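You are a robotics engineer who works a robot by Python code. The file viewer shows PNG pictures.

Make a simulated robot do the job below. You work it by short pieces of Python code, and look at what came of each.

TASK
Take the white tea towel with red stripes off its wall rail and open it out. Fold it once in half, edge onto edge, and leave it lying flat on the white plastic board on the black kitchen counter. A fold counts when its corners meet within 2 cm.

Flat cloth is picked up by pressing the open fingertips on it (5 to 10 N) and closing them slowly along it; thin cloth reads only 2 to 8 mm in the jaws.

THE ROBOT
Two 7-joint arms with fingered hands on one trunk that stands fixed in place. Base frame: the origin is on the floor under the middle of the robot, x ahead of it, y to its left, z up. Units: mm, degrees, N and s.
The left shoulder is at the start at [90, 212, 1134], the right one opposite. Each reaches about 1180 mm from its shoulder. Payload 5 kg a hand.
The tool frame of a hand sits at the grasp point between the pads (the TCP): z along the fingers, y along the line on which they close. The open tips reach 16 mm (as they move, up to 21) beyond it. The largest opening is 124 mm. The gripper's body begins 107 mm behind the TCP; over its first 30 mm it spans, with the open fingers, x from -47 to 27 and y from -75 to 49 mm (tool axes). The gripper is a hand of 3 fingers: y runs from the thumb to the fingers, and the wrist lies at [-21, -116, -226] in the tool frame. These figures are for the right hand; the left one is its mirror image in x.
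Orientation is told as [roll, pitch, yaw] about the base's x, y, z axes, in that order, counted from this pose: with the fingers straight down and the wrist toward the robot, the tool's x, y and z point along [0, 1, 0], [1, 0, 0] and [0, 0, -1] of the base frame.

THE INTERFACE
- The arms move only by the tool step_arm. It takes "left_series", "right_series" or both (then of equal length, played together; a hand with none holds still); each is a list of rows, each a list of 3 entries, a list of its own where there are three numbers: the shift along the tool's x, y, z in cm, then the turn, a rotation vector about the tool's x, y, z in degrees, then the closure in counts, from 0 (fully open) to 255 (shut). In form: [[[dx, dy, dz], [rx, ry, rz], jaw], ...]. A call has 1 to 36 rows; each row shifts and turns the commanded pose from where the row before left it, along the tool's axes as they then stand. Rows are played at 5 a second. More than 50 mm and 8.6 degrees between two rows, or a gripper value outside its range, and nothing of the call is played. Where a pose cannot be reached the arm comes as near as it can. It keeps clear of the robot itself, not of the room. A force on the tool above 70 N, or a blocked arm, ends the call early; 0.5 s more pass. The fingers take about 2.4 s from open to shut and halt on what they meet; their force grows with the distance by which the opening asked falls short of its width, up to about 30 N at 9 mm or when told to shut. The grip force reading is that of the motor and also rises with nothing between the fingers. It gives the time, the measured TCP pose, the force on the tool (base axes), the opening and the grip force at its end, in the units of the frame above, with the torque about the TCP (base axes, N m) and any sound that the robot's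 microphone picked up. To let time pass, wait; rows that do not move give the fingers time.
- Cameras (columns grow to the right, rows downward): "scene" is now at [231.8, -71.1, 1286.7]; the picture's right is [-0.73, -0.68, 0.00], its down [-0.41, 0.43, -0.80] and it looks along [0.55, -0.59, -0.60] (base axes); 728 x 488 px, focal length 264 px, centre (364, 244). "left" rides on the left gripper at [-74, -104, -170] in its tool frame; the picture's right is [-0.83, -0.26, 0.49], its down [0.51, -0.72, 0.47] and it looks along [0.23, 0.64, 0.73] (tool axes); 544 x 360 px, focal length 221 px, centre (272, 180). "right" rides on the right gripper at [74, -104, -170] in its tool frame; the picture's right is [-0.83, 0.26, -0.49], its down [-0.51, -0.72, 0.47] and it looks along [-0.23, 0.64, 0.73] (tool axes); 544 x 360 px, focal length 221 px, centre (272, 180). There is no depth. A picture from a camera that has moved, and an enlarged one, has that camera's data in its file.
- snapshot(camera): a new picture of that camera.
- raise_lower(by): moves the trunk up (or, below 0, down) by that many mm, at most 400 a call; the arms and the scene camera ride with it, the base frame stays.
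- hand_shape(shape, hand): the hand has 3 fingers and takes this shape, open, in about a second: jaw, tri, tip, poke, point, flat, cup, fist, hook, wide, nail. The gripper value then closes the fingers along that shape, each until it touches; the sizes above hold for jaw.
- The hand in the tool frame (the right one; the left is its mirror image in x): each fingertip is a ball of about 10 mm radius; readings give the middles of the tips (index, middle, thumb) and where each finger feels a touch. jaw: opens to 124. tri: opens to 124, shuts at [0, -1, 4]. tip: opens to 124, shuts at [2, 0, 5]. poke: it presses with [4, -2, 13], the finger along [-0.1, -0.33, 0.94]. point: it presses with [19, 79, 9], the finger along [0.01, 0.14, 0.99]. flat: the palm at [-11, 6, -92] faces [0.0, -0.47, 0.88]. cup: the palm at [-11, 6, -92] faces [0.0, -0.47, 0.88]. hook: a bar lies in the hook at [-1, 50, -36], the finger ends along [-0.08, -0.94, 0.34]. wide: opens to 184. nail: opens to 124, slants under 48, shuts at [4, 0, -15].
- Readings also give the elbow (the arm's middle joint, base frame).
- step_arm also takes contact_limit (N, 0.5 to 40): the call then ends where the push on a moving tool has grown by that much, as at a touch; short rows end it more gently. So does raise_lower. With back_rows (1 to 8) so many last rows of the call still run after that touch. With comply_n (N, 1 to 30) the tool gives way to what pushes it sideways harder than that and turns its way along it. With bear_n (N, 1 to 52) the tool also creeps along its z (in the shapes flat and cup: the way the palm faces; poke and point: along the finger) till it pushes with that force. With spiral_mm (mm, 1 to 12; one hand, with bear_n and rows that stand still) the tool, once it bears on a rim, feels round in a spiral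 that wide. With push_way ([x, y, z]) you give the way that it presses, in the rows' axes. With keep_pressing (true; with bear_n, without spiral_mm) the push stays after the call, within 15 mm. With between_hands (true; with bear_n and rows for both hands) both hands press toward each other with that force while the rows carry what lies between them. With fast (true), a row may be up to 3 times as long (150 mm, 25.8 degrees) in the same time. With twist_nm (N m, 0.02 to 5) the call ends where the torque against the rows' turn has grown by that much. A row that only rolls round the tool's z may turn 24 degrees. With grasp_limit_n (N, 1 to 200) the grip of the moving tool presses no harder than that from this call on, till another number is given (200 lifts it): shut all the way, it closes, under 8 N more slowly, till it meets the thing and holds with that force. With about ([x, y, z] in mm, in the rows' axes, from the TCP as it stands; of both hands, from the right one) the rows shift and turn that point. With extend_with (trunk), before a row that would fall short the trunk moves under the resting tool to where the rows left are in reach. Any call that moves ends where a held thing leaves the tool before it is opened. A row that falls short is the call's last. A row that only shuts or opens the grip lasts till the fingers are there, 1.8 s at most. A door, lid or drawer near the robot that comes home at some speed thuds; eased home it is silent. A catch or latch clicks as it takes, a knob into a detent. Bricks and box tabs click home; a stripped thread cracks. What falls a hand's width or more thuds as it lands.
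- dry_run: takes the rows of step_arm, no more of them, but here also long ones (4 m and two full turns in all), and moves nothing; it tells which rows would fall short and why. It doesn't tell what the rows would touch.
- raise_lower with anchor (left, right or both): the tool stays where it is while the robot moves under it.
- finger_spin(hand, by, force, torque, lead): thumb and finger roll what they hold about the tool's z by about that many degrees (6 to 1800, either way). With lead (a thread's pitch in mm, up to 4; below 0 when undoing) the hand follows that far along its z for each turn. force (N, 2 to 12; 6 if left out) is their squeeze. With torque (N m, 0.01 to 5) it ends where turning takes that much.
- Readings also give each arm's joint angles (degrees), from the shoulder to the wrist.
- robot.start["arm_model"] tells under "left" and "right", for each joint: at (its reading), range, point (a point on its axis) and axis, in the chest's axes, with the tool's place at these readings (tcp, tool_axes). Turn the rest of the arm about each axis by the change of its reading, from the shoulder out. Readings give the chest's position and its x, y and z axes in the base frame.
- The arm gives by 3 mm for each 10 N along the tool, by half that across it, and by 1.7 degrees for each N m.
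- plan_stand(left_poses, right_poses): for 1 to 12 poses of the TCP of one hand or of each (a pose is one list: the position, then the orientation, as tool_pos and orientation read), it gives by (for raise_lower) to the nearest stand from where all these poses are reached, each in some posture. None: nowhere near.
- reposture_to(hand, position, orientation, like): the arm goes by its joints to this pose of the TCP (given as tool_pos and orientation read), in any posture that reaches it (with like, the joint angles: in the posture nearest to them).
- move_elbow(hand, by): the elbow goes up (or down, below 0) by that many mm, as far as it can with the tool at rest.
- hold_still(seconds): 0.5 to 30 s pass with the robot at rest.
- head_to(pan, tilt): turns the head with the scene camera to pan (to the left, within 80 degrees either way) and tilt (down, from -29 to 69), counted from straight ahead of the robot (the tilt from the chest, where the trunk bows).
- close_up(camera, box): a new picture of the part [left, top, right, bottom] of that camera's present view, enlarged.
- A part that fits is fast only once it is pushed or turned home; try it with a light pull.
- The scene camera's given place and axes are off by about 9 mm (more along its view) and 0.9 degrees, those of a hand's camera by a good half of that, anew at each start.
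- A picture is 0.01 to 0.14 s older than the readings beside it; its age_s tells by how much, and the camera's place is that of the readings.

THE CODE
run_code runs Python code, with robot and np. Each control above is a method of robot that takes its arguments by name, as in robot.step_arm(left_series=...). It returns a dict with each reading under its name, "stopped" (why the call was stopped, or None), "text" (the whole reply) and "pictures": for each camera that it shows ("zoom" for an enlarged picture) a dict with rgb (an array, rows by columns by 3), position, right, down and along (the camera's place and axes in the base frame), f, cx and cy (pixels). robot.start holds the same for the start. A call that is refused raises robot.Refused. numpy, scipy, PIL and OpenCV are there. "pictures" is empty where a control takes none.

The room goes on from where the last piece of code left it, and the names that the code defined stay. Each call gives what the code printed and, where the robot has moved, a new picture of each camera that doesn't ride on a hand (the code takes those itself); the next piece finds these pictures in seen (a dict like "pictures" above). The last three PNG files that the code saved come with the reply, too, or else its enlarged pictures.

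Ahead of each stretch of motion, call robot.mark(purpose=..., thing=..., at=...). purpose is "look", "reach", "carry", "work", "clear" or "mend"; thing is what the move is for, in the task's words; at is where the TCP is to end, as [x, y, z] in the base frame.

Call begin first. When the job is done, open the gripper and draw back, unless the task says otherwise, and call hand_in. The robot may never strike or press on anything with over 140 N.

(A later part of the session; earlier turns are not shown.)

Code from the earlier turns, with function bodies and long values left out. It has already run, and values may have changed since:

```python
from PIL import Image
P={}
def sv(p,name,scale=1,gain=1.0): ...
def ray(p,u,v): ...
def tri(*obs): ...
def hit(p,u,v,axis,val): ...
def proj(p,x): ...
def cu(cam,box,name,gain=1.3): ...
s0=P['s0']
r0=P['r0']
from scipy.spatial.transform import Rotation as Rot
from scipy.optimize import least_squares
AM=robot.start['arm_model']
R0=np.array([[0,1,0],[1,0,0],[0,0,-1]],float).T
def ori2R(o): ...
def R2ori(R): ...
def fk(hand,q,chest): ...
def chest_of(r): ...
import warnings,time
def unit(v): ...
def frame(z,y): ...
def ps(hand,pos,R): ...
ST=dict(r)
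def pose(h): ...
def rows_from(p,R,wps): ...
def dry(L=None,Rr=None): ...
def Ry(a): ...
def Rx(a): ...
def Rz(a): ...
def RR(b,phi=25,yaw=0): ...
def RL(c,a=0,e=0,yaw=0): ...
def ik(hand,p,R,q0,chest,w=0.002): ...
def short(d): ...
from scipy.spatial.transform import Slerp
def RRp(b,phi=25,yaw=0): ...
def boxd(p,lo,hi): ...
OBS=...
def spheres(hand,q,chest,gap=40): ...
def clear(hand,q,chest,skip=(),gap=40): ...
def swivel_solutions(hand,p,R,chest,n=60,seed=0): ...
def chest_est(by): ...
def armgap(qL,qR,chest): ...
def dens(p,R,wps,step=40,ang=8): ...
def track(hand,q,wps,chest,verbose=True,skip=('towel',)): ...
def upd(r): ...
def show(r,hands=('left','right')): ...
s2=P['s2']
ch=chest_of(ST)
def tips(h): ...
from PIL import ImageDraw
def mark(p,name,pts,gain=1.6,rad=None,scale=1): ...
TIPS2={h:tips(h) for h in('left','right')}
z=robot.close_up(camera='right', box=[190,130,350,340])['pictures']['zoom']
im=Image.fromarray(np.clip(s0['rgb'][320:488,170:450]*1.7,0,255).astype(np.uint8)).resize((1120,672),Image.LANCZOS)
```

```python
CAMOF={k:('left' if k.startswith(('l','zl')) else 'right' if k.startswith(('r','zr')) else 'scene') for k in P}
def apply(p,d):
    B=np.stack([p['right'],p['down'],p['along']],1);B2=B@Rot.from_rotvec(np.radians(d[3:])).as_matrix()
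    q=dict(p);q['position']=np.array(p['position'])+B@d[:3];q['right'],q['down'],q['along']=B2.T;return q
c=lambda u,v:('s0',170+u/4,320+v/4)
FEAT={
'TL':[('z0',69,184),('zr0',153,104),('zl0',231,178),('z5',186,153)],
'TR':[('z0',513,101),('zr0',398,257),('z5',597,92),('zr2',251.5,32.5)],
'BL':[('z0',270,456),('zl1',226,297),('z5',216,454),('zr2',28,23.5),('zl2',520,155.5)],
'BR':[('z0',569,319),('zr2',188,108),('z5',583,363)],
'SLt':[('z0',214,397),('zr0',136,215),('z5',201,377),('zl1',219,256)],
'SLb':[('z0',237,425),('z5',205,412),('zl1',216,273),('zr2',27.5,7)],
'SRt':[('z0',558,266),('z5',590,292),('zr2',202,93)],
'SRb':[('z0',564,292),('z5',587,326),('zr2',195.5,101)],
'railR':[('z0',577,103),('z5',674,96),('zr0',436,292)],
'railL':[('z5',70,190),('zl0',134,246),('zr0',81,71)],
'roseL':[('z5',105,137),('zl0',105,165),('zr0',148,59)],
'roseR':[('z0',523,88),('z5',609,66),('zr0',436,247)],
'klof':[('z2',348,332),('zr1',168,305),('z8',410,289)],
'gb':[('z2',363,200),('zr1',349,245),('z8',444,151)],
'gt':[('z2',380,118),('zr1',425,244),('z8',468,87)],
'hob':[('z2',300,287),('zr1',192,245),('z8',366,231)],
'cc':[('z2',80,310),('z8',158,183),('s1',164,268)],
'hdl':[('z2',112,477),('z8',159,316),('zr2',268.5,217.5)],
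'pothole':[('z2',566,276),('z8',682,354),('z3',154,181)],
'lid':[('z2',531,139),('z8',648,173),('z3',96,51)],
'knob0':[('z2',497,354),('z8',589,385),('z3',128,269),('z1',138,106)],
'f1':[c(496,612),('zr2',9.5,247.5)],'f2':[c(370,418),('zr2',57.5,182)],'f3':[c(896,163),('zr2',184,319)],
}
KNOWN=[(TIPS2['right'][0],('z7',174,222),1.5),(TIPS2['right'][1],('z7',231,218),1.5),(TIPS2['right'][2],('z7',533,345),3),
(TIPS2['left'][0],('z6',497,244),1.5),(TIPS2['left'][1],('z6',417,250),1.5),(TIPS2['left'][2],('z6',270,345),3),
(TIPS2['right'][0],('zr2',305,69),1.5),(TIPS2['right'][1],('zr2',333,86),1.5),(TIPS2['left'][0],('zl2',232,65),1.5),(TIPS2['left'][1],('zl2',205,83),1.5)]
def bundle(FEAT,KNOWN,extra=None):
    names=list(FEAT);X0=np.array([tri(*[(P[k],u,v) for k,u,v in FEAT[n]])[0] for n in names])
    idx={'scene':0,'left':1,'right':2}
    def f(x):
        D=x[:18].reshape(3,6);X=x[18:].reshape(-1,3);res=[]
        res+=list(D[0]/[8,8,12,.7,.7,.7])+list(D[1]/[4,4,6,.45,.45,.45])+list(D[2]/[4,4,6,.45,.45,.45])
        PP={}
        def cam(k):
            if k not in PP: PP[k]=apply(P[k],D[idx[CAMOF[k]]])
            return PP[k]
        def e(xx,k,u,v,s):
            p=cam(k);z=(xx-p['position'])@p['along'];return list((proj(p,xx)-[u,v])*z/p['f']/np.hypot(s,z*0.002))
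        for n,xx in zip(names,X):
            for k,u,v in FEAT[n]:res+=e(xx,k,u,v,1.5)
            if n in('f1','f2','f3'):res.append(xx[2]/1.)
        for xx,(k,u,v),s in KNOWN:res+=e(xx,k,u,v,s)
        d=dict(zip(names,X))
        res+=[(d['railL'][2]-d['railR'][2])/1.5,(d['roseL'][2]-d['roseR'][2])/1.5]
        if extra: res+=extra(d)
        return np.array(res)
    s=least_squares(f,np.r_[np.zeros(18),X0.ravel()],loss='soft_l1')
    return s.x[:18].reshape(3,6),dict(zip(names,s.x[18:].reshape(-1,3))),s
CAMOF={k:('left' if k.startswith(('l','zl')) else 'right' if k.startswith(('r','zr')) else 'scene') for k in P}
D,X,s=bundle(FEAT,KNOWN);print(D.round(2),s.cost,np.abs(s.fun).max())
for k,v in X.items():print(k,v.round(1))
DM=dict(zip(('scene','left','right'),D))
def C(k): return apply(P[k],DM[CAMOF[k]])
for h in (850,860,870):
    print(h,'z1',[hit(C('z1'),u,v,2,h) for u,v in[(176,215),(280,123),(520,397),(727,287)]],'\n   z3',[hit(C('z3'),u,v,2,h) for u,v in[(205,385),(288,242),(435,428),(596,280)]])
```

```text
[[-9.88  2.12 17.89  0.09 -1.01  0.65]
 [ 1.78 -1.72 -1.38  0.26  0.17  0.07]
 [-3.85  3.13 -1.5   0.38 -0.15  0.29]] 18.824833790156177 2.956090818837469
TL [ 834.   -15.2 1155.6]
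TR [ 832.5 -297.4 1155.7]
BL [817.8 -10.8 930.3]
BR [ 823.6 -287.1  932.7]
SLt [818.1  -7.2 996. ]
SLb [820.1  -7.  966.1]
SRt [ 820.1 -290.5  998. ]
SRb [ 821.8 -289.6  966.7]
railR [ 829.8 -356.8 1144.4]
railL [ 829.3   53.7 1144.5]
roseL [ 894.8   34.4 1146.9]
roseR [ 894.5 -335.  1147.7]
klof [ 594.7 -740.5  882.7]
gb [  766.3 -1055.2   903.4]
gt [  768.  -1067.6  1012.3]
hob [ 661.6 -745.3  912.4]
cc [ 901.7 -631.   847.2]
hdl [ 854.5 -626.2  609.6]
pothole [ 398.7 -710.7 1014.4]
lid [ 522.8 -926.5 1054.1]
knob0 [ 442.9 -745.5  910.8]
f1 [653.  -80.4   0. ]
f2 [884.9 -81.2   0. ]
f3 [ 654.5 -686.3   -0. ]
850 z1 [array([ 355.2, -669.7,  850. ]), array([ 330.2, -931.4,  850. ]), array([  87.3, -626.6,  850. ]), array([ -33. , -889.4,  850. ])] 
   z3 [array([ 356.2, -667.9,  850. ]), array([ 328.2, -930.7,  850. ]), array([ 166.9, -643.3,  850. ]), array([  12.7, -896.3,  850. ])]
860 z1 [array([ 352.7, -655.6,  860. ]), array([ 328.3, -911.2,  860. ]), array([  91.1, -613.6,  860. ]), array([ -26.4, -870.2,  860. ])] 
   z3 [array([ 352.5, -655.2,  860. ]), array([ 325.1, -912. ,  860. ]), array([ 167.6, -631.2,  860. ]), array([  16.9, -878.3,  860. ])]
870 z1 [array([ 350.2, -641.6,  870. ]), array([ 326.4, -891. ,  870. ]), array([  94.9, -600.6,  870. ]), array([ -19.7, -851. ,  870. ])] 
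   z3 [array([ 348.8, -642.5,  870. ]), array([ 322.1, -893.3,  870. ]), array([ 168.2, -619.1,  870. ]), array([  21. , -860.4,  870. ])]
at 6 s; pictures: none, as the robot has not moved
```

```python
OBS.update({'counter':([-1500,-1300,0],[900,-628,850]),'board':([-150,-912,850],[352,-600,862]),'handles':([-400,-660,200],[340,-610,790]),'hob':([378,-1070,850],[668,-725,915]),
 'pot':([425,-1025,900],[625,-825,1060]),'pothandle':([382,-830,985],[460,-688,1025]),'glass':([730,-830,850],[815,-735,950]),'rack':([-250,-1280,850],[350,-940,1020]),
 'wall':([899,-1300,0],[1000,1000,2500]),'frame':([878,130,0],[900,230,2200]),'cabinet':([-1500,-1300,1500],[720,-950,2300]),'towel':([812,-300,925],[855,-5,1160]),'rail':([818,-360,1120],[900,60,1172]),'lever':([830,220,950],[900,400,1060])})
qs=np.array(ST['right_joint angles'])
for p,R in [([790,-270,880],RR(-130,20)),([780,-270,880],RR(-125,15))]:
    res=[]
    for q in swivel_solutions('right',p,R,ch,n=50):
        cs=[clear('right',qs+(q-qs)*s,ch,gap=124) for s in np.linspace(0,1,21)]
        T=np.array([fk('right',qs+(q-qs)*s,ch)[0] for s in np.linspace(0,1,21)])
        res.append((min(cs),q.round(),fk('right',q,ch)[2][3].round(),round(np.linalg.norm(np.diff(T,axis=0),axis=1).sum())))
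    res.sort(key=lambda a:-a[0][0]);print(p)
    for a in res[:8]:print('  ',a)
q=res[0][1]
for s in np.linspace(0,1,11):
    t,R,pts=fk('right',qs+(q-qs)*s,ch);print(t.round(),R[:,2].round(2),R[:,1].round(2),pts[3].round(),clear('right',qs+(q-qs)*s,ch))
```

```text
[790, -270, 880]
   ((-22, 'pothandle', 7), array([ 57.,  17., -50.,  45.,  60., 111., -26.]), array([ 334., -323.,  880.]), 1155)
   ((-22, 'pothandle', 7), array([ 57.,  16., -47.,  45.,  58., 111., -25.]), array([ 331., -320.,  876.]), 1160)
   ((-23, 'counter', 9), array([ 55.,  15., -41.,  45.,  53., 109., -24.]), array([ 324., -310.,  869.]), 1175)
   ((-24, 'counter', 9), array([ 52.,  10., -27.,  45.,  40., 104., -20.]), array([ 308., -280.,  853.]), 1221)
   ((-24, 'pothandle', 7), array([ 61.,  19., -60.,  45.,  68., 115., -28.]), array([ 348., -337.,  894.]), 1136)
   ((-26, 'counter', 9), array([ 54.,  13., -35.,  45.,  48., 107., -22.]), array([ 317., -298.,  862.]), 1192)
   ((-26, 'counter', 9), array([ 54.,  13., -35.,  45.,  48., 107., -22.]), array([ 317., -298.,  862.]), 1192)
   ((-31, 'pothandle', 7), array([ 50.,   5., -12.,  45.,  27., 101., -14.]), array([ 299., -244.,  843.]), 1285)
[780, -270, 880]
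   ((-4, 'pothandle', 7), array([ 58.,  25., -61.,  55.,  66., 108., -31.]), array([ 320., -383.,  892.]), 1036)
   ((-5, 'pothandle', 7), array([ 59.,  25., -65.,  55.,  70., 110., -32.]), array([ 328., -388.,  900.]), 1031)
   ((-5, 'pothandle', 7), array([ 58.,  25., -62.,  55.,  67., 109., -31.]), array([ 322., -385.,  894.]), 1035)
   ((-8, 'pothandle', 7), array([ 52.,  21., -47.,  55.,  56., 103., -28.]), array([ 296., -361.,  868.]), 1057)
   ((-8, 'pothandle', 7), array([ 53.,  22., -48.,  55.,  56., 103., -28.]), array([ 297., -363.,  869.]), 1055)
   ((-11, 'pothandle', 7), array([ 49.,  18., -38.,  55.,  48.,  99., -25.]), array([ 281., -340.,  852.]), 1077)
   ((-11, 'pothandle', 7), array([ 50.,  18., -38.,  55.,  48.,  99., -25.]), array([ 282., -341.,  853.]), 1076)
   ((-13, 'pothandle', 7), array([ 48.,  16., -31.,  55.,  42.,  97., -22.]), array([ 272., -323.,  842.]), 1096)
[ 577. -324. 1332.] [-0. -0. -1.] [ 1. -0. -0.] [ 103. -604. 1535.] (252, 'rail', 15)
[ 655. -388. 1345.] [ 0.25  0.22 -0.94] [0.97 0.01 0.26] [  92. -647. 1462.] (192, 'wall', 18)
[ 719. -470. 1340.] [ 0.5   0.34 -0.8 ] [ 0.86 -0.05  0.51] [  89. -676. 1381.] (140, 'wall', 16)
[ 767. -553. 1307.] [ 0.7   0.35 -0.62] [ 0.69 -0.15  0.71] [  96. -690. 1297.] (95, 'wall', 16)
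[ 802. -617. 1246.] [ 0.86  0.29 -0.43] [ 0.49 -0.23  0.84] [ 113. -687. 1214.] (65, 'wall', 16)
[ 826. -648. 1166.] [ 0.95  0.18 -0.25] [ 0.29 -0.26  0.92] [ 138. -669. 1134.] (44, 'pothandle', 7)
[ 842. -638. 1080.] [ 0.99  0.05 -0.1 ] [ 0.11 -0.25  0.96] [ 170. -636. 1062.] (-3, 'pothandle', 7)
[ 848. -586. 1002.] [ 1.   -0.07  0.06] [-0.07 -0.19  0.98] [ 207. -589. 1001.] (10, 'counter', 9)
[ 843. -500.  942.] [ 0.96 -0.15  0.22] [-0.23 -0.11  0.97] [ 246. -531.  951.] (35, 'wall', 14)
[ 823. -390.  904.] [ 0.9  -0.21  0.39] [-0.4  -0.04  0.91] [ 286. -462.  916.] (51, 'wall', 14)
[ 784. -271.  888.] [ 0.79 -0.25  0.56] [-0.58  0.01  0.82] [ 323. -386.  895.] (31, 'towel', 15)
at 6 s; pictures: none, as the robot has not moved
```

```python
def rodr(a,th):
    K=np.array([[0,-a[2],a[1]],[a[2],0,-a[0]],[-a[1],a[0],0]]);return np.eye(3)+np.sin(th)*K+(1-np.cos(th))*K@K
MD={h:dict(p=np.array(AM[h]['point']),a=np.array([unit(a) for a in AM[h]['axis']]),at=np.array(AM[h]['at']),tcp=np.array(AM[h]['tcp']),T=np.array(AM[h]['tool_axes']).T,rg=np.array(AM[h]['range'],float)) for h in('left','right')}
def fkj(hand,q,chest):
    m=MD[hand];t,R=chest;pts=np.zeros((7,3));ax=np.zeros((7,3));th=np.radians(q-m['at'])
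    for i in range(7):
        p=m['p'][i];pts[i]=R@p+t;ax[i]=R@m['a'][i];Ri=rodr(m['a'][i],th[i]);t=R@(p-Ri@p)+t;R=R@Ri
    tcp=R@m['tcp']+t;return tcp,R@m['T'],pts,ax
def fk(hand,q,chest): return fkj(hand,np.asarray(q,float),chest)[:3]
def logR(R):
    w=np.array([R[2,1]-R[1,2],R[0,2]-R[2,0],R[1,0]-R[0,1]])/2;s=np.linalg.norm(w);c=(np.trace(R)-1)/2
    return w if s<1e-9 else w/s*np.arctan2(s,c)
def ikf(hand,p,R,q,chest,it=8,W=None,pull=0.0,qn=None):
    rg=MD[hand]['rg'];q=q.copy()
    for k in range(it):
        t,Rt,pts,ax=fkj(hand,q,chest);e=np.r_[(p-t)/300,logR(R@Rt.T)]
        if k>0 and np.abs(e).max()<3e-4:break
        J=np.vstack([np.cross(ax,t-pts).T/300,ax.T]);w=np.ones(7) if W is None else W.copy()
        for _ in range(3):
            Jp=(w[:,None]*J.T)@np.linalg.inv((J*w)@J.T+1e-3*np.eye(6));dq=Jp@e
            if pull and k==0: dq=dq+(np.eye(7)-Jp@J)@(w*pull*np.radians(qn-q))
            dq=np.degrees(dq);bad=((q<=rg[:,0]+1e-6)&(dq<0))|((q>=rg[:,1]-1e-6)&(dq>0))
            if not bad.any():break
            w[bad]=0
        dq*=min(1,15/max(1e-9,np.abs(dq).max()));q=np.clip(q+dq,rg[:,0],rg[:,1])
    t,Rt,_,_=fkj(hand,q,chest);return q,np.linalg.norm(p-t),np.degrees(np.linalg.norm(logR(R@Rt.T)))
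def simp(hand,q,wps,chest,skip=(),step=40,ang=8,**kw):
    p,R,_=fk(hand,q,chest);out=[]
    for pp,Q,j,last in dens(p,R,wps,step,ang):
        q,e1,e2=ikf(hand,pp,Q,q,chest,**kw);out.append(dict(q=q,e=e1+4*e2,c=clear(hand,q,chest,skip,gap=124*(1-j/255)),last=last,p=pp))
    return out
def rep(hand,out,chest):
    w=(1e9,);e=0
    for o in out:
        w=min(w,o['c']);e=max(e,o['e'])
        if o['last']:
            pts=fk(hand,o['q'],chest)[2];print('  ',hand[0],o['p'].round(),o['q'].round(),'err',round(e),'elb',pts[3].round(),w);w=(1e9,);e=0
g=np.random.default_rng(1);res=[];t0=time.time()
endp,endR=np.array([790,-268,885.]),RR(-125,18)
while time.time()-t0<50:
    W=[([g.uniform(600,740),g.uniform(-340,-200),g.uniform(1150,1330)],RR(g.uniform(-60,-20),g.uniform(-25,15),g.uniform(0,45)),60),
       ([g.uniform(660,760),g.uniform(-320,-180),g.uniform(980,1150)],RR(g.uniform(-95,-50),g.uniform(-30,20),g.uniform(0,45)),120),
       ([g.uniform(720,770),g.uniform(-300,-220),g.uniform(880,980)],RR(g.uniform(-115,-90),g.uniform(-10,20),g.uniform(0,25)),170),(endp,endR,170)]
    o=simp('right',qs,W,ch)
    if max(a['e'] for a in o)<5: res.append((min(a['c'][0] for a in o if a['c'][1] not in('towel','rail','wall')) if any(a['c'][1] not in('towel','rail','wall') for a in o) else 99,min(a['c'][0] for a in o),len(o),W,o))
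print(len(res));res.sort(key=lambda a:-min(a[0],90)+a[2]*1.5-min(a[1],35))
for a in res[:12]:
    print(a[:3],short(dry(None,a[3]))[:150])
rep('right',res[0][4],ch)
```

```text
116
(88, 25, 25) every row is in reach
(99, 8, 26) every row is in reach
(42, 25, 23) every row is in reach
(41, 16, 23) every row is in reach
(32, 25, 24) every row is in reach
(38, 25, 29) every row is in reach
(25, 25, 21) right hand would fall short: row 3, 4 (row 3: joint 1, 6 at its end (1 is at the shoulder); short by 15.0 mm and 8.0 degrees; another posture of the a
(29, 25, 24) every row is in reach
(26, 25, 22) every row is in reach
(29, 25, 24) every row is in reach
(25, 25, 22) every row is in reach
(32, 25, 27) every row is in reach
   r [ 618. -333. 1279.] [ 32.  62.  20. 142.  41. -54.  41.] err 0 elb [ 124. -642. 1056.] (132, 'board', 4)
   r [ 753. -315. 1047.] [ 54.  63. -43.  90.  26.  49.  50.] err 0 elb [ 204. -627. 1064.] (30, 'towel', 16)
   r [ 765. -281.  886.] [ 41.  29. -29.  68.  31.  76.   7.] err 0 elb [ 209. -431.  859.] (32, 'towel', 16)
   r [ 790. -268.  885.] [ 46.   9. -18.  53.  32.  94. -19.] err 0 elb [ 270. -276.  832.] (25, 'towel', 15)
at 6 s; pictures: scene
```

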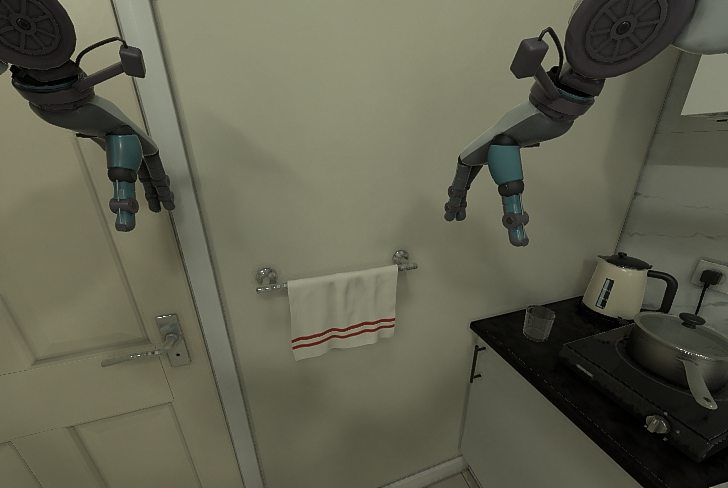

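```python
def mkW(x): return [(x[0:3],RR(*x[3:6]),70),(x[6:9],RR(*x[9:12]),130),(x[12:15],RR(*x[15:18]),170),(endp,endR,170)]
def cost(x):
    o=simp('right',qs,mkW(x),ch);Q=np.array([qs]+[a['q'] for a in o]);dq=np.diff(Q,axis=0)
    c=0
    for a in o:
        lim=45 if a['c'][1] in('towel','rail','wall') else 90
        c+=max(0,lim-a['c'][0])**2*0.01+a['e']**2*0.1
    Pp=np.array([pose('right')[0]]+[w[0] for w in mkW(x)])
    return c+(np.linalg.norm(dq,axis=1)**2).sum()*0.01+len(o)*1.5+np.linalg.norm(np.diff(Pp,axis=0),axis=1).sum()*0.03+np.maximum(0,Q[:,3]-138).sum()*0.5
x=np.array([660,-290,1240,-35,-10,25, 720,-280,1060,-70,-10,30, 750,-270,930,-100,5,15.]);best=cost(x);t0=time.time();sg=np.array([20,20,25,6,6,6]*3,float)
while time.time()-t0<80:
    y=x+sg*g.normal(size=18)*(g.random(18)<0.4);cy=cost(y)
    if cy<best:x,best=y,cy
print(best,x.round());WR1=mkW(x);o=simp('right',qs,WR1,ch);rep('right',o,ch);print(len(o),np.abs(np.diff([a['q'] for a in o],axis=0)).max(0).round())
WL1=[([770,120,1150],Slerp([0,1],Rot.from_matrix([R0,RL(0,22)]))(0.55).as_matrix(),110),([795,35,958],RL(0,22),170)]
o=simp('left',np.array(ST['left_joint angles']),WL1,ch);rep('left',o,ch);print(len(o))
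print(short(dry(None,WR1)),short(dry(WL1,None)))
```

```text
127.31902732219028 [ 637. -395. 1224.  -23.  -15.   23.  769. -392. 1147.  -74.    4.   27.
  688. -219. 1081. -105.   21.   50.]
   r [ 637. -395. 1224.] [ 25.  86.  17. 115. 108. -48.   1.] err 0 elb [ 100. -690. 1241.] (133, 'rail', 16)
   r [ 769. -392. 1147.] [ 34.  37.  12. 110. 107. -21. -58.] err 0 elb [ 156. -506.  893.] (34, 'rail', 15)
   r [ 688. -219. 1081.] [  29.   -9.   21.  111.  129.  -47. -103.] err 0 elb [ 134. -147.  791.] (38, 'rail', 16)
   r [ 790. -268.  885.] [  53.  -18.   45.   54.  152.  -93. -169.] err 0 elb [304. -85. 865.] (24, 'towel', 14)
25 [ 5. 15.  4. 13.  9.  9. 20.]
   l [ 770.  120. 1150.] [  89.   57.  -57.  117. -125.   49.  -91.] err 0 elb [ 328.  598. 1155.] (40, 'frame', 18)
   l [795.  35. 958.] [  44.   30.  -32.  103. -164.   13.  -70.] err 0 elb [234. 437. 873.] (32, 'rail', 15)
13
every row is in reach every row is in reach
at 6 s; pictures: scene
```

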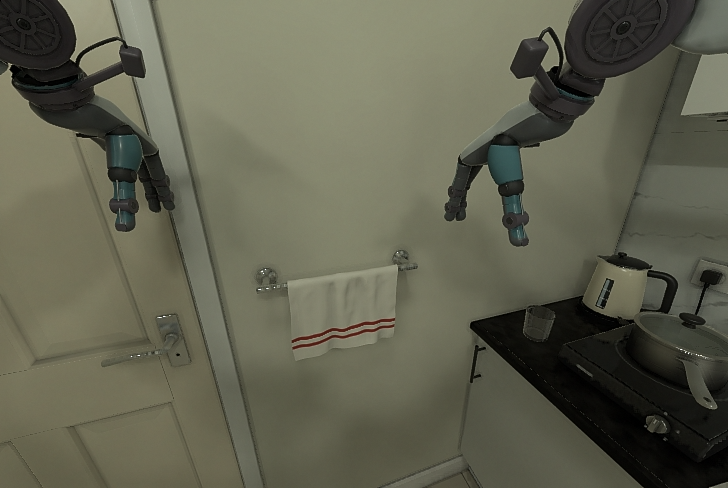

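```python
def margin(h,q): rg=MD[h]['rg'];return np.minimum(q-rg[:,0],rg[:,1]-q)
def best_post(h,p,R,q,chest):
    def f(q):
        t,Rt,pts=fk(h,q,chest);m=margin(h,q)
        return np.r_[(t-p),logR(R@Rt.T)*300,np.maximum(0,30-m)*0.1]
    s=least_squares(f,q);return s.x,np.linalg.norm(s.fun[:6])
for b in (-110,-120,-130):
  for phi,yaw in ((15,0),(0,0),(-15,0),(15,20),(0,20)):
    R=RR(b,phi,yaw);q,e=best_post('right',np.array([826,-266,953.]),R,np.array([50,-10,35,60,140,-85,-150.]),ch)
    pts=fk('right',q,ch)[2]
    print(b,phi,yaw,q.round(),round(e,1),'margin',margin('right',q).min().round(),'elb',pts[3].round(),'z',R[:,2].round(2),'y',R[:,1].round(2))
```

```text
-110 15 0 [  50.  -26.   45.   76.  138.  -66. -161.] 0.1 margin -3.0 elb [276. -25. 873.] z [ 0.91 -0.26  0.33] y [-0.34  0.    0.94]
-110 0 0 [  46.  -16.   34.   75.  141.  -65. -150.] 0.0 margin 7.0 elb [ 257. -103.  835.] z [0.94 0.   0.34] y [-0.34  0.    0.94]
-110 -15 0 [  45.   -6.   27.   72.  141.  -69. -140.] 0.0 margin 17.0 elb [ 259. -178.  824.] z [0.91 0.26 0.33] y [-0.34  0.    0.94]
-110 15 20 [  45.  -14.   32.   76.  143.  -63. -144.] 0.0 margin 9.0 elb [ 252. -112.  831.] z [0.94 0.07 0.33] y [-0.32 -0.12  0.94]
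-110 0 20 [  46.   -7.   28.   71.  141.  -70. -132.] 0.0 margin 16.0 elb [ 267. -175.  828.] z [0.88 0.32 0.34] y [-0.32 -0.12  0.94]
-120 15 0 [  58.  -25.   55.   65.  136.  -82. -160.] 0.1 margin -2.0 elb [324. -35. 898.] z [ 0.84 -0.26  0.48] y [-0.5   0.    0.87]
-120 0 0 [  53.  -16.   42.   65.  139.  -81. -152.] 0.0 margin 7.0 elb [ 304. -102.  860.] z [0.87 0.   0.5 ] y [-0.5   0.    0.87]
-120 -15 0 [  52.   -7.   34.   61.  140.  -84. -144.] 0.0 margin 16.0 elb [ 305. -172.  847.] z [0.84 0.26 0.48] y [-0.5   0.    0.87]
-120 15 20 [  52.  -17.   40.   66.  143.  -77. -144.] 0.0 margin 6.0 elb [297. -98. 857.] z [0.87 0.04 0.48] y [-0.47 -0.17  0.87]
-120 0 20 [  53.   -9.   36.   60.  141.  -84. -135.] 0.0 margin 14.0 elb [ 312. -160.  853.] z [0.81 0.3  0.5 ] y [-0.47 -0.17  0.87]
-130 15 0 [  64.  -21.   60.   53.  137.  -97. -162.] 0.1 margin 2.0 elb [365. -68. 915.] z [ 0.74 -0.26  0.62] y [-0.64  0.    0.77]
-130 0 0 [  59.  -14.   47.   52.  139.  -96. -155.] 0.0 margin 9.0 elb [ 350. -126.  885.] z [0.77 0.   0.64] y [-0.64  0.    0.77]
-130 -15 0 [  58.   -5.   37.   49.  140.  -99. -149.] 0.0 margin 16.0 elb [ 350. -190.  876.] z [0.74 0.26 0.62] y [-0.64  0.    0.77]
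-130 15 20 [  59.  -16.   49.   54.  143.  -91. -144.] 0.0 margin 7.0 elb [ 344. -103.  886.] z [0.78 0.01 0.62] y [-0.6  -0.22  0.77]
-130 0 20 [  59.   -8.   41.   47.  143.  -98. -138.] 0.0 margin 15.0 elb [ 357. -171.  882.] z [0.72 0.26 0.64] y [-0.6  -0.22  0.77]
at 6 s; pictures: none, as the robot has not moved
```

```python
RG=RR(-125,0,12);endp,endR=np.array([800,-266,890.]),RG
def cost(x):
    o=simp('right',qs,mkW(x),ch);Q=np.array([qs]+[a['q'] for a in o]);dq=np.diff(Q,axis=0)
    c=0
    for a in o:
        lim=45 if a['c'][1] in('towel','rail','wall') else 100
        c+=max(0,lim-a['c'][0])**2*0.01+a['e']**2*0.1+(np.maximum(0,12-margin('right',a['q']))**2).sum()*0.02
    Pp=np.array([pose('right')[0]]+[w[0] for w in mkW(x)])
    return c+(np.linalg.norm(dq,axis=1)**2).sum()*0.008+len(o)*1.5+np.linalg.norm(np.diff(Pp,axis=0),axis=1).sum()*0.08
x=np.array([630,-350,1240,-25,-15,23, 710,-330,1130,-65,0,30, 730,-260,1020,-100,8,35.]);best=cost(x);t0=time.time()
while time.time()-t0<80:
    y=x+sg*g.normal(size=18)*(g.random(18)<0.4)*g.choice([0.4,1]);cy=cost(y)
    if cy<best:x,best=y,cy
print(best,x.round());WR1=mkW(x);o=simp('right',qs,WR1,ch);rep('right',o,ch);print(len(o),np.abs(np.diff([a['q'] for a in o],axis=0)).max(0).round())
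print(short(dry(None,WR1)))
xR1=x.copy();qRg=o[-1]['q']
```

```text
131.5695165117786 [ 6.310e+02 -3.450e+02  1.279e+03 -2.900e+01 -8.000e+00  1.800e+01
  7.240e+02 -3.410e+02  1.117e+03 -4.800e+01 -1.000e+00  2.800e+01
  7.380e+02 -2.910e+02  9.910e+02 -9.000e+01 -4.000e+00  3.900e+01]
   r [ 631. -345. 1279.] [ 31.  89.  17. 126.  85. -43.  26.] err 0 elb [ 100. -691. 1269.] (175, 'rail', 16)
   r [ 724. -341. 1117.] [ 35.  75. -12. 119.  61. -11.  16.] err 0 elb [ 123. -673. 1142.] (49, 'rail', 16)
   r [ 738. -291.  991.] [ 45.  57. -41.  91.  37.  55.  25.] err 0 elb [ 188. -599. 1005.] (49, 'towel', 16)
   r [ 800. -266.  890.] [ 52.  20. -33.  49.  33.  95.   2.] err 0 elb [ 298. -360.  868.] (13, 'towel', 16)
22 [ 4.  8.  9. 11.  7. 13.  7.]
right hand would fall short: row 3, 4 (row 3: joint 7 at its end (1 is at the shoulder); short by 101.0 mm and 33.0 degrees; another posture of the arm reaches the last pose; with extend_with the robot looks for a place from which the rows are in reach)
at 6 s; pictures: scene
```

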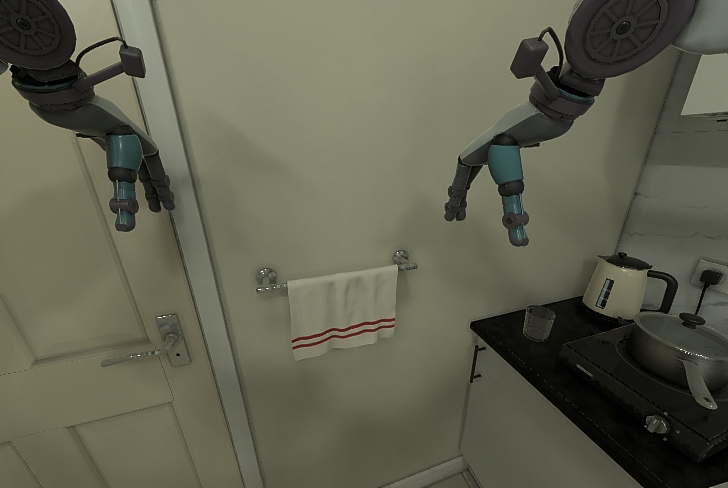

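```python
seq=[# x,yL,z, RL(c,a), RR(b,phi,yaw)
 (823,-30,955,(0,22),(-125,0,12)),
 (745,-30,985,(20,18),(-115,0,18)),
 (695,-30,1060,(50,10),(-98,0,28)),
 (680,-30,1200,(85,0),(-65,0,30)),
 (680,-30,1400,(115,-5),(-35,0,18)),
 (680,-30,1575,(135,-10),(-25,0,5)),
 (450,-300,1470,(160,-10),(-25,0,0)),
 (325,-480,1350,(175,-10),(-25,0,0)),
 (310,-617,1315,(180,-5),(-25,0,0)),
 (180,-617,1170,(180,0),(-20,0,0)),
 (60,-617,1050,(180,0),(-15,0,0)),
 (-50,-617,950,(180,0),(-10,0,0)),
 (-120,-617,890,(180,0),(-10,0,0)),
 (80,-617,1020,(190,-5),(10,0,0)),
 (300,-617,890,(225,-15),(35,0,0))]
def both(seq,dy=-236,j=255):
    return [([x,y,z],RL(*l),j) for x,y,z,l,r_ in seq],[([x,y+dy,z],RR(*r_),j) for x,y,z,l,r_ in seq]
L,Rr=both(seq)
oL=simp('left',np.array(ST['left_joint angles']),WL1+L,ch,skip=('towel',));rep('left',oL,ch)
oR=simp('right',qRg,Rr,ch,skip=('towel',));rep('right',oR,ch)
print([armgap(a['q'],b['q'],ch) for a,b in zip([a for a in oL if a['last']][2:],[a for a in oR if a['last']])])
pl,Rl=pose('left')
WL4=[(WL1[0][0],WL1[0][1],110),(WL1[1][0],WL1[1][1],170),(WL1[1][0],WL1[1][1],170),(WL1[1][0],WL1[1][1],170)]
print(short(dry(WL4+L,WR1+Rr)))
```

```text
l [ 770.  120. 1150.] [  89.   57.  -57.  117. -125.   49.  -91.] err 0 elb [ 328.  598. 1155.] (40, 'frame', 18)
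   l [795.  35. 958.] [  44.   30.  -32.  103. -164.   13.  -70.] err 0 elb [234. 437. 873.] (32, 'rail', 15)
   l [823. -30. 955.] [  47.   21.  -33.   98. -164.   15.  -76.] err 0 elb [263. 368. 853.] (42, 'wall', 18)
   l [745. -30. 985.] [  47.   28.  -33.  115. -152.   41.  -68.] err 0 elb [255. 421. 874.] (67, 'wall', 18)
   l [ 695.  -30. 1060.] [  59.   32.  -31.  120. -123.   69.  -55.] err 0 elb [322. 447. 931.] (110, 'rail', 12)
   l [ 680.  -30. 1200.] [ 75.  26. -25. 110. -92.  91. -31.] err 0 elb [ 417.  410. 1002.] (103, 'frame', 13)
   l [ 680.  -30. 1400.] [ 94.  19. -22.  95. -70. 100.   1.] err 0 elb [ 503.  358. 1130.] (63, 'frame', 13)
   l [ 680.  -30. 1575.] [110.  15. -20.  79. -60.  99.  23.] err 0 elb [ 533.  321. 1256.] (62, 'frame', 13)
   l [ 450. -300. 1470.] [ 99.   1. -36. 111. -75.  65.  64.] err 0 elb [ 533.  196. 1153.] (87, 'frame', 13)
   l [ 325. -480. 1350.] [ 89. -13. -57. 113. -97.  46.  81.] err 0 elb [ 488.   76. 1078.] (249, 'rail', 4)
   l [ 310. -617. 1315.] [ 93. -23. -65.  93. -82.  37.  64.] err 0 elb [ 466.   -6. 1111.] (280, 'rail', 4)
   l [ 180. -617. 1170.] [ 81. -22. -81. 100. -89.  28.  61.] err 0 elb [ 424.   -2. 1023.] (233, 'pothandle', 17)
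   l [  60. -617. 1050.] [  71.  -23.  -97.  101. -108.   19.   70.] err 0 elb [367.  -8. 959.] (161, 'board', 13)
   l [ -50. -617.  950.] [  55.  -23. -108.   96. -120.   16.   68.] err 0 elb [269.  -7. 886.] (69, 'board', 15)
   l [-120. -617.  890.] [  46.  -23. -114.   90. -122.   13.   62.] err 0 elb [207.  -6. 858.] (9, 'board', 15)
   l [  80. -617. 1020.] [  62.  -19.  -96.  100. -107.   16.   69.] err 0 elb [325.  19. 906.] (31, 'board', 15)
   l [ 300. -617.  890.] [ 46. -15. -73.  79. -58.  31.  33.] err 0 elb [234.  57. 839.] (10, 'board', 14)
   r [ 823. -266.  955.] [ 53.  23. -32.  57.  34.  88.  -0.] err 0 elb [ 300. -380.  878.] (57, 'wall', 14)
   r [ 745. -266.  985.] [ 39.  35. -30.  85.  39.  71.  -4.] err 0 elb [ 193. -471.  878.] (68, 'board', 4)
   r [ 695. -266. 1060.] [ 31.  52. -26. 108.  50.  48.  -3.] err 0 elb [ 128. -579.  958.] (22, 'board', 4)
   r [ 680. -266. 1200.] [ 33.  40.  10. 130.  65. -31.  -8.] err 0 elb [ 150. -524.  907.] (23, 'board', 4)
   r [ 680. -266. 1400.] [ 88.  49. -12. 123.  59. -86.  27.] err 0 elb [ 363. -571. 1147.] (34, 'board', 4)
   r [ 680. -266. 1575.] [ 122.   39.  -28.  102.   56. -110.   31.] err 0 elb [ 441. -502. 1336.] (142, 'pothandle', 4)
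   r [ 450. -536. 1470.] [  79.   69.   24.  118.   78. -113.   20.] err 0 elb [ 210. -665. 1197.] (182, 'pothandle', 4)
   r [ 325. -716. 1350.] [  33.   62.   78.  111.   82. -115.   -7.] err 0 elb [ 100. -651. 1072.] (148, 'board', 4)
   r [ 310. -853. 1315.] [  31.   64.   82.   91.   75. -113.  -27.] err 0 elb [  90. -657. 1085.] (29, 'cabinet', 9)
   r [ 180. -853. 1170.] [   9.   50.  101.   96.   80. -115.  -37.] err 0 elb [ -17. -601.  993.] (42, 'cabinet', 9)
   r [  60. -853. 1050.] [  -2.   38.  108.   93.   82. -115.  -52.] err 0 elb [-104. -536.  951.] (46, 'board', 4)
   r [ -50. -853.  950.] [  -8.   31.  110.   86.   79. -115.  -67.] err 0 elb [-159. -488.  939.] (40, 'rack', 12)
   r [-120. -853.  890.] [ -11.   28.  112.   77.   77. -113.  -78.] err 0 elb [-184. -468.  941.] (12, 'board', 14)
   r [  80. -853. 1020.] [ -11.   41.   96.   97.   71. -115.  -47.] err 0 elb [-137. -553.  992.] (28, 'rack', 12)
   r [ 300. -853.  890.] [  -3.   58.   52.   86.   60. -103.  -30.] err 0 elb [ -23. -631. 1046.] (-9, 'pothandle', 12)
[(197, 14, 15), (198, 14, 15), (200, 14, 15), (196, 14, 15), (198, 15, 15), (201, 15, 15), (187, 16, 13), (172, 12, 19), (166, 15, 6), (87, 12, 1), (27, 12, 2), (-6, 12, 3), (-20, 12, 4), (60, 12, 2), (183, 18, 6)]
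left hand would fall short: row 13, 14, 15, 16, 17, 18 (row 13: the arm would meet the other arm; short by 128.0 mm and 7.0 degrees; another posture of the arm reaches the last pose; with extend_with the robot looks for a place from which the rows are in reach)
at 6 s; pictures: scene
```

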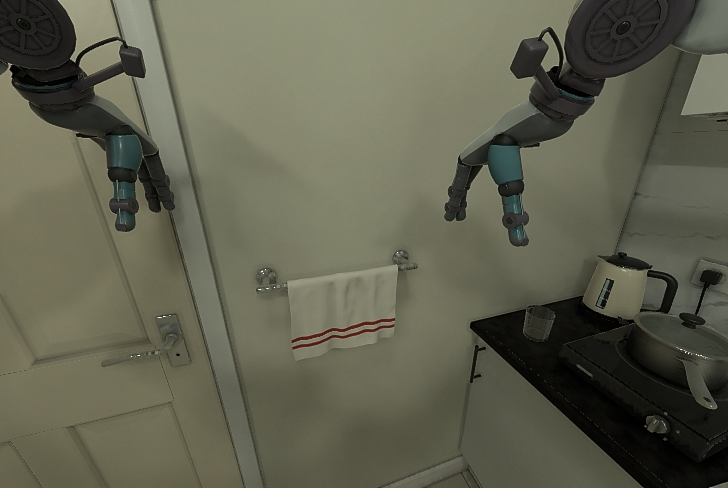

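```python
def short(d): return ' | '.join(l for l in d['text'].split('\n') if 'fingertips' not in l)
def ok(d): return 'every row is in reach' in d['text']
tail=[([826,-266,955],RG,170),([840,-280,965],RG,170),([815,-255,945],RG,170)]+Rr[1:6]
res=[];t0=time.time();n=0
while time.time()-t0<75:
    x=np.array([g.uniform(610,700),g.uniform(-400,-290),g.uniform(1170,1290),g.uniform(-45,-15),g.uniform(-15,5),g.uniform(5,35),
       g.uniform(680,750),g.uniform(-380,-250),g.uniform(1040,1170),g.uniform(-80,-50),g.uniform(-15,10),g.uniform(10,45),
       g.uniform(720,770),g.uniform(-320,-230),g.uniform(920,1050),g.uniform(-110,-85),g.uniform(-10,10),g.uniform(10,45)])
    W=mkW(x);n+=1
    d=dry(None,W+tail)
    if ok(d):
        Pp=np.array([pose('right')[0]]+[w[0] for w in W]);Rs=[R0]+[w[1] for w in W]
        ang=sum(np.degrees(np.linalg.norm(logR(a.T@b))) for a,b in zip(Rs,Rs[1:]))
        res.append((np.linalg.norm(np.diff(Pp,axis=0),axis=1).sum()+3*ang,ang,x))
print(n,len(res));res.sort(key=lambda a:a[0])
np.set_printoptions(suppress=True,linewidth=200)
for a in res[:10]:
    o=simp('right',qs,mkW(a[2]),ch);print(round(a[0]),round(a[1]),a[2].round(),o[-1]['q'].round(),round(max(b['e'] for b in o)))
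print(np.mean([a[2] for a in res],0).round())
```

```text
253 152
910 130 [ 616. -321. 1210.  -30.   -2.    5.  686. -356. 1110.  -75.    5.   29.  748. -309.  997. -104.   -6.   11.] [48.  8. -1. 49.  3. 91. 16.] 0
925 130 [ 627. -294. 1204.  -43.   -7.   11.  709. -301. 1095.  -64.    2.   14.  733. -234. 1039. -109.   -4.   12.] [48.  3.  9. 49. -7. 91. 20.] 0
931 142 [ 638. -297. 1223.  -37.   -7.   26.  721. -290. 1073.  -51.    3.   39.  767. -259.  930.  -85.   -7.   15.] [ -66.  147.   24.   84.  -63. -115.  161.] 185
932 131 [ 628. -369. 1205.  -23.   -6.    5.  682. -307. 1059.  -63.    3.   10.  733. -297. 1045.  -91.   -8.   13.] [48.  6.  4. 49. -2. 91. 18.] 0
933 138 [ 629. -338. 1188.  -31.  -10.   11.  716. -316. 1079.  -61.    8.   27.  734. -274.  967.  -97.   -7.   22.] [ 49.  16. -20.  49.  21.  93.   7.] 0
933 140 [ 634. -353. 1234.  -42.  -11.   25.  732. -317. 1056.  -61.    9.   37.  765. -278.  984.  -98.   -6.   11.] [  52.   -7.   35.   49.  148.  -95. -148.] 0
934 130 [ 612. -338. 1249.  -37.    1.    9.  692. -276. 1073.  -63.    1.   22.  728. -307.  920. -108.   -1.   17.] [48.  8. -3. 49.  4. 91. 15.] 0
939 138 [ 623. -367. 1275.  -25.   -3.   21.  697. -324. 1073.  -77.    8.   37.  735. -318. 1018.  -91.    2.   20.] [  53.   -7.   36.   49.  147.  -95. -148.] 0
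939 143 [ 668. -331. 1185.  -41.    3.   29.  685. -338. 1168.  -63.   -1.   32.  755. -312. 1026.  -88.    7.   18.] [ 53.  22. -37.  49.  36.  96.   0.] 0
941 136 [ 612. -372. 1265.  -26.   -5.   15.  703. -361. 1125.  -70.   -6.   28.  756. -289.  962.  -87.    5.   34.] [  53.   -8.   38.   49.  146.  -96. -147.] 0
[ 643. -355. 1226.  -32.   -5.   20.  710. -324. 1103.  -66.   -2.   28.  745. -275.  985.  -97.   -0.   28.]
at 6 s; pictures: scene
```

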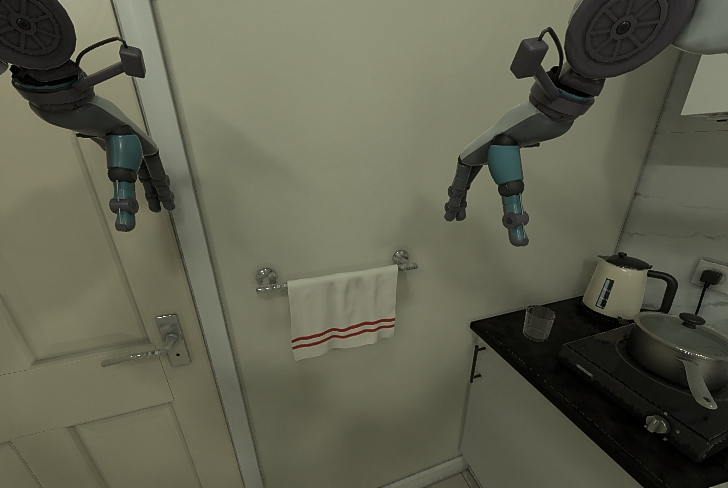

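```python
from scipy.interpolate import CubicSpline,PchipInterpolator
from scipy.spatial.transform import RotationSpline
JAW={'left':0,'right':0}
def curve(h,wps,knots=None,start=None):
    p,R=start or pose(h)
    Ps=np.array([p]+[np.array(w[0],float) for w in wps]);Rs=[R]+[w[1] for w in wps];Js=[JAW[h]]+[w[2] for w in wps]
    seg=np.array([max(np.linalg.norm(Ps[i+1]-Ps[i])/45,np.degrees(np.linalg.norm(logR(Rs[i].T@Rs[i+1])))/8,0.05) for i in range(len(wps))])
    if knots is not None: seg=knots
    s=np.r_[0,np.cumsum(seg)];s=s/s[-1]
    fp=PchipInterpolator(s,Ps);fr=RotationSpline(s,Rot.from_matrix(np.array(Rs)))
    return (lambda u:(fp(u),fr(u).as_matrix(),float(np.interp(u,s,Js)))),seg
def ease(n,e0=2.5,e1=2.5):
    t=np.arange(n)+0.5;v=np.ones(n)
    if e0:v=np.minimum(v,(t+0.3)/(e0+0.3))
    if e1:v=np.minimum(v,(n-t+0.3)/(e1+0.3))
    return np.clip(np.cumsum(v)/v.sum(),0,1)
def plan(L=None,Rr=None,step=45,ang=8.2,sync=True,n=None,e0=2.5,e1=2.5):
    H={h:w for h,w in(('left',L),('right',Rr)) if w}
    kn=None
    if len(H)==2 and sync and len(L)==len(Rr): kn=np.maximum(curve('left',L)[1],curve('right',Rr)[1])
    F={h:curve(h,w,kn)[0] for h,w in H.items()}
    for m in range(n or 1,200):
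        u=ease(m,e0,e1);W={h:[F[h](a) for a in u] for h in H};rows={h:rows_from(*pose(h),W[h]) for h in H}
        if all(np.linalg.norm(r[0])*10<=step and np.linalg.norm(r[1])<=ang for h in H for r in rows[h]):break
    return rows,W
def kwr(rows,a=0,b=None): return {h+'_series':r[a:b] for h,r in rows.items()}
def run(rows,**kw):
    n=len(next(iter(rows.values())))
    k=int(np.ceil(n/36));edges=np.linspace(0,n,k+1).round().astype(int)
    for a,b in zip(edges,edges[1:]):
        r=robot.step_arm(**kwr(rows,a,b),**kw);upd(r)
        if r['stopped']:break
    for h in rows: JAW[h]=rows[h][b-1][2]
    show(r);return r
endp=np.array([790,-266,888.])
WR1=mkW(np.array([630,-335,1215,-32,-4,13, 700,-325,1090,-66,0,22, 745,-288,980,-98,0,18.]))
WL1=[([752,125,1160],Slerp([0,1],Rot.from_matrix([R0,RL(0,22)]))(0.52).as_matrix(),110),([792,35,958],RL(0,22),170)]
rows,W=plan(WL1,WR1);print(len(rows['left']))
print(short(robot.dry_run(**kwr(rows))))
print(short(dry(None,W['right']+tail)))
for h in W:
    o=simp(h,np.array(ST[h+'_joint angles']),W[h],ch);rep(h,o[::4]+o[-1:],ch);print(min(a['c'] for a in o))
```

```text
19
every row is in reach
every row is in reach
   l [ 763.  189. 1349.] [ 125.   44.  -64.   98. -108.   97. -131.] err 0 elb [ 425.  520. 1340.] (27, 'frame', 18)
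   l [ 754.  165. 1271.] [ 112.   52.  -60.  109. -109.   81. -115.] err 0 elb [ 385.  570. 1262.] (47, 'frame', 18)
   l [ 752.  132. 1180.] [  95.   58.  -57.  118. -119.   57.  -97.] err 0 elb [ 333.  602. 1184.] (61, 'frame', 18)
   l [ 760.   94. 1084.] [  74.   56.  -53.  119. -144.   35.  -73.] err 0 elb [ 297.  593. 1086.] (40, 'rail', 15)
   l [785.  47. 982.] [  48.   36.  -35.  108. -163.   18.  -68.] err 0 elb [245. 477. 904.] (48, 'towel', 15)
   l [792.  35. 958.] [  44.   30.  -32.  104. -164.   13.  -70.] err 0 elb [231. 437. 872.] (37, 'towel', 16)
(27, 'frame', 18)
   r [ 579. -325. 1326.] [ 25. 122.  24. 123. 102. -61.  46.] err 0 elb [ 100. -612. 1524.] (215, 'rail', 16)
   r [ 621. -335. 1232.] [ 33.  90.  10. 134.  65. -48.  45.] err 0 elb [ 100. -691. 1273.] (152, 'rail', 16)
   r [ 684. -329. 1121.] [ 20.  54.  10. 128.  45. -20.  17.] err 0 elb [  78. -603.  984.] (60, 'board', 4)
   r [ 731. -300. 1015.] [ 24.  39.  -9. 107.  34.  28.   6.] err 0 elb [  94. -508.  885.] (33, 'board', 4)
   r [ 778. -271.  912.] [ 41.  20. -18.  66.  22.  78.   6.] err 0 elb [ 222. -368.  835.] (30, 'towel', 16)
   r [ 790. -266.  888.] [ 48.  16. -19.  51.  20.  92.   7.] err 0 elb [ 275. -329.  846.] (23, 'towel', 16)
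(16, 'board', 4)
at 6 s; pictures: scene
```

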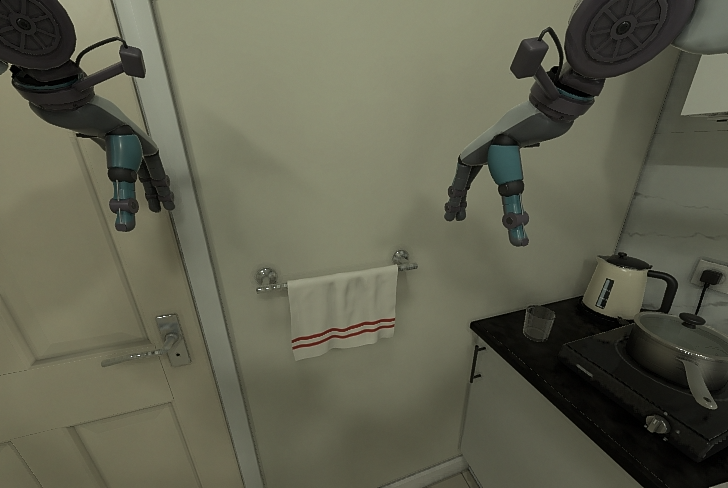

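```python
for z in (890,840,790):
  for cc,a in ((180,0),(180,10),(160,0),(200,5)):
    Lx=WL1+[([700,-30,1000],RL(50,10),255),([550,-250,1000],RL(130,0),255),([400,-450,950],RL(160,-10),255),([300,-617,z],RL(180,-10),255)]
    xs=list(range(200,-301,-25))
    for x in xs: Lx.append(([x,-617,z],RL(cc,a if x<100 else 0),255))
    dd=dry(Lx);t=dd.get('left hand would fall short')
    print(z,cc,a,(xs[int(t.split()[1].strip(','))-7],t[t.index('('):][:90]) if t else 'ok')
```

```text
890 180 0 (-300, "(row 27: the arm would meet the robot's body; short by 7.0 mm and 0.0 degrees; the last po")
890 180 10 ok
890 160 0 (-300, "(row 27: the arm would meet the robot's body; short by 25.0 mm and 0.0 degrees; another po")
890 200 5 (-300, "(row 27: the arm would meet the robot's body; short by 16.0 mm and 0.0 degrees; another po")
840 180 0 (-300, "(row 27: the arm would meet the robot's body; short by 16.0 mm and 0.0 degrees; the last p")
840 180 10 ok
840 160 0 (-300, "(row 27: the arm would meet the robot's body; short by 24.0 mm and 0.0 degrees; another po")
840 200 5 (-250, "(row 25: the arm would meet the robot's body; short by 6.0 mm and 0.0 degrees; the last po")
790 180 0 (-300, "(row 27: the arm would meet the robot's body; short by 18.0 mm and 0.0 degrees; the last p")
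790 180 10 (-300, "(row 27: the arm would meet the robot's body; short by 8.0 mm and 0.0 degrees; the last po")
790 160 0 (-275, "(row 26: the arm would meet the robot's body; short by 8.0 mm and 0.0 degrees; another pos")
790 200 5 (-225, "(row 24: the arm would meet the robot's body; short by 8.0 mm and 0.0 degrees; the last po")
at 6 s; pictures: scene
```

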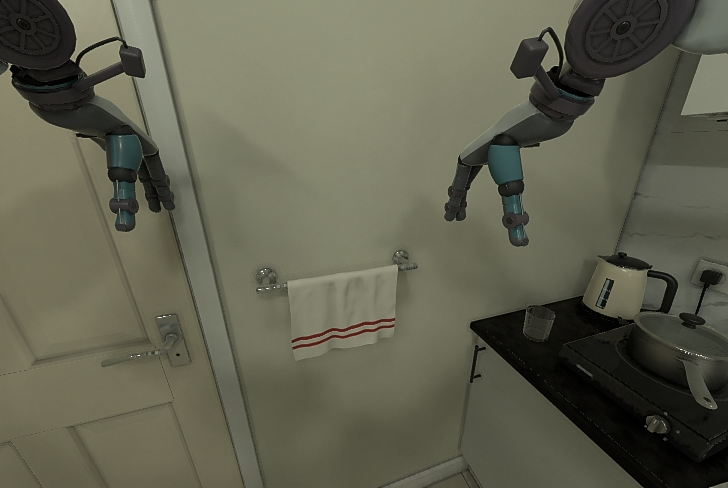

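```python
robot.mark(purpose='reach',thing='tea towel',at=[826,-266,953])
r=robot.raise_lower(by=40,anchor='both');show(r);ch=chest_of(ST);print(ST['chest axes'])
qs=np.array(ST['right_joint angles'])
endp=np.array([785,-266,895.])
WR1=mkW(np.array([640,-340,1220,-30,-4,14, 712,-330,1100,-64,0,23, 750,-290,990,-97,0,19.]))
rows,W=plan(WL1,WR1);print(len(rows['left']))
print(short(robot.dry_run(**kwr(rows))))
print(short(dry(None,W['right']+tail)))
for h in W:
    o=simp(h,np.array(ST[h+'_joint angles']),W[h],ch);rep(h,o[::4]+o[-1:],ch);print(min(a['c'] for a in o))
```

```text
t 7.1 stopped None chest [34.2, 0.3, 1313.3]
left [764.5, 190.2, 1353.7] [0.0, 0.1, 0.0] F [-0.3, -0.6, -0.3] w 123.5 gf 0.0 
    q [119.0, 44.5, -67.3, 98.4, -109.5, 94.6, -130.9] elb [410.0, 524.8, 1371.7]
right [578.6, -322.7, 1331.8] [0.1, 0.2, 0.0] F [-0.4, 0.2, -0.5] w 123.7 gf 0.1 
    q [16.9, 123.5, 22.2, 123.6, 100.0, -57.6, 48.8] elb [103.8, -602.8, 1580.0]
[[0.936, 0.0, -0.3521], [0.0, 1.0, 0.0001], [0.3521, -0.0001, 0.936]]
19
every row is in reach
every row is in reach
   l [ 763.  189. 1348.] [ 118.   45.  -67.   99. -109.   93. -130.] err 0 elb [ 409.  528. 1367.] (27, 'frame', 18)
   l [ 754.  165. 1270.] [ 105.   53.  -63.  110. -111.   76. -114.] err 0 elb [ 367.  575. 1294.] (47, 'frame', 18)
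   l [ 752.  132. 1180.] [  89.   58.  -61.  116. -122.   53.  -96.] err 0 elb [ 317.  602. 1218.] (61, 'frame', 18)
   l [ 760.   94. 1084.] [  67.   55.  -55.  115. -148.   31.  -72.] err 0 elb [ 284.  586. 1115.] (40, 'rail', 15)
   l [785.  47. 982.] [  42.   34.  -36.  102. -163.   13.  -70.] err 0 elb [230. 464. 938.] (48, 'towel', 15)
   l [792.  35. 958.] [  40.   29.  -34.   98. -164.    8.  -72.] err 0 elb [220. 427. 911.] (37, 'towel', 16)
(27, 'frame', 18)
   r [ 582. -325. 1325.] [ 17. 122.  21. 125.  97. -56.  49.] err 0 elb [ 103. -611. 1567.] (212, 'rail', 16)
   r [ 633. -340. 1232.] [ 20.  95.   8. 131.  60. -37.  49.] err 0 elb [  89. -687. 1357.] (142, 'rail', 16)
   r [ 700. -333. 1124.] [ 18.  61.  -0. 122.  28. -10.  36.] err 0 elb [  78. -630. 1073.] (76, 'rail', 16)
   r [ 740. -302. 1021.] [ 21.  32.  -6. 100.  14.  31.  22.] err 0 elb [  94. -460.  898.] (52, 'towel', 16)
   r [ 776. -271.  919.] [38. 13. -8. 56.  9. 83. 14.] err 0 elb [ 229. -313.  872.] (26, 'towel', 14)
   r [ 785. -266.  895.] [47.  9. -8. 38.  9. 99. 13.] err 0 elb [ 295. -284.  898.] (27, 'towel', 16)
(22, 'towel', 14)
at 7 s; pictures: scene
```

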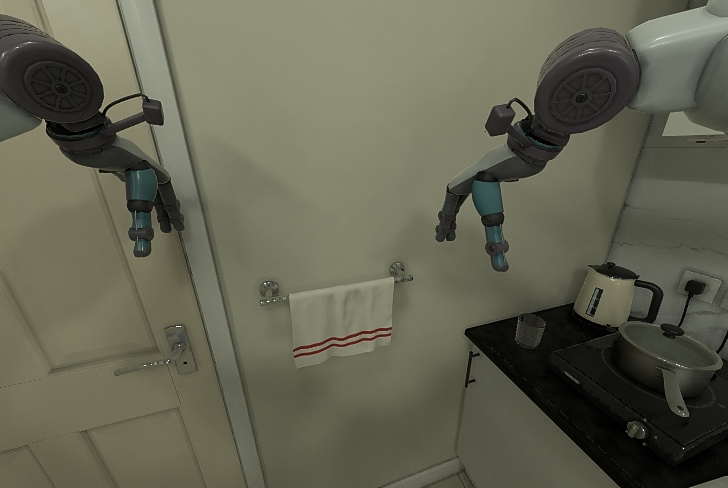

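```python
P['s3']=seen['scene'];CAMOF['s3']='scene'
robot.mark(purpose='reach',thing='tea towel',at=[826,-266,953])
r=run(rows);ch=chest_of(ST)
def snap(cam,name,scale=2,gain=1.5,save=True):
    P[name]=robot.snapshot(camera=cam)['pictures'][cam];CAMOF[name]=cam
    if save: sv(P[name],name+'.png',scale,gain)
    return P[name]
snap('left','l4');snap('right','r4');print(ST['left_fingertips'],ST['right_fingertips'])
```

```text
t 12.0 stopped None chest [33.2, -0.9, 1314.4]
left [792.0, 34.5, 959.5] [-90.0, 0.1, 22.1] F [0.3, -0.4, -0.1] w 40.3 gf 0.0 
    q [38.4, 27.6, -31.7, 97.4, -153.0, 8.3, -84.1] elb [216.6, 417.8, 908.0]
right [785.8, -266.3, 896.7] [-179.5, -54.8, -168.3] F [-0.4, 0.9, 0.7] w 41.9 gf 0.1 
    q [47.2, 8.9, -6.8, 36.3, 7.3, 99.7, 14.1] elb [298.7, -281.3, 898.8]
[[-7.8, 29.0, 4.7], [15.4, 31.3, 4.6], [-0.1, -30.8, 2.6]] [[9.1, 30.0, 5.1], [-15.4, 29.9, 5.2], [0.2, -32.3, 4.8]]
at 12 s; pictures: scene, l4.png, r4.png
```

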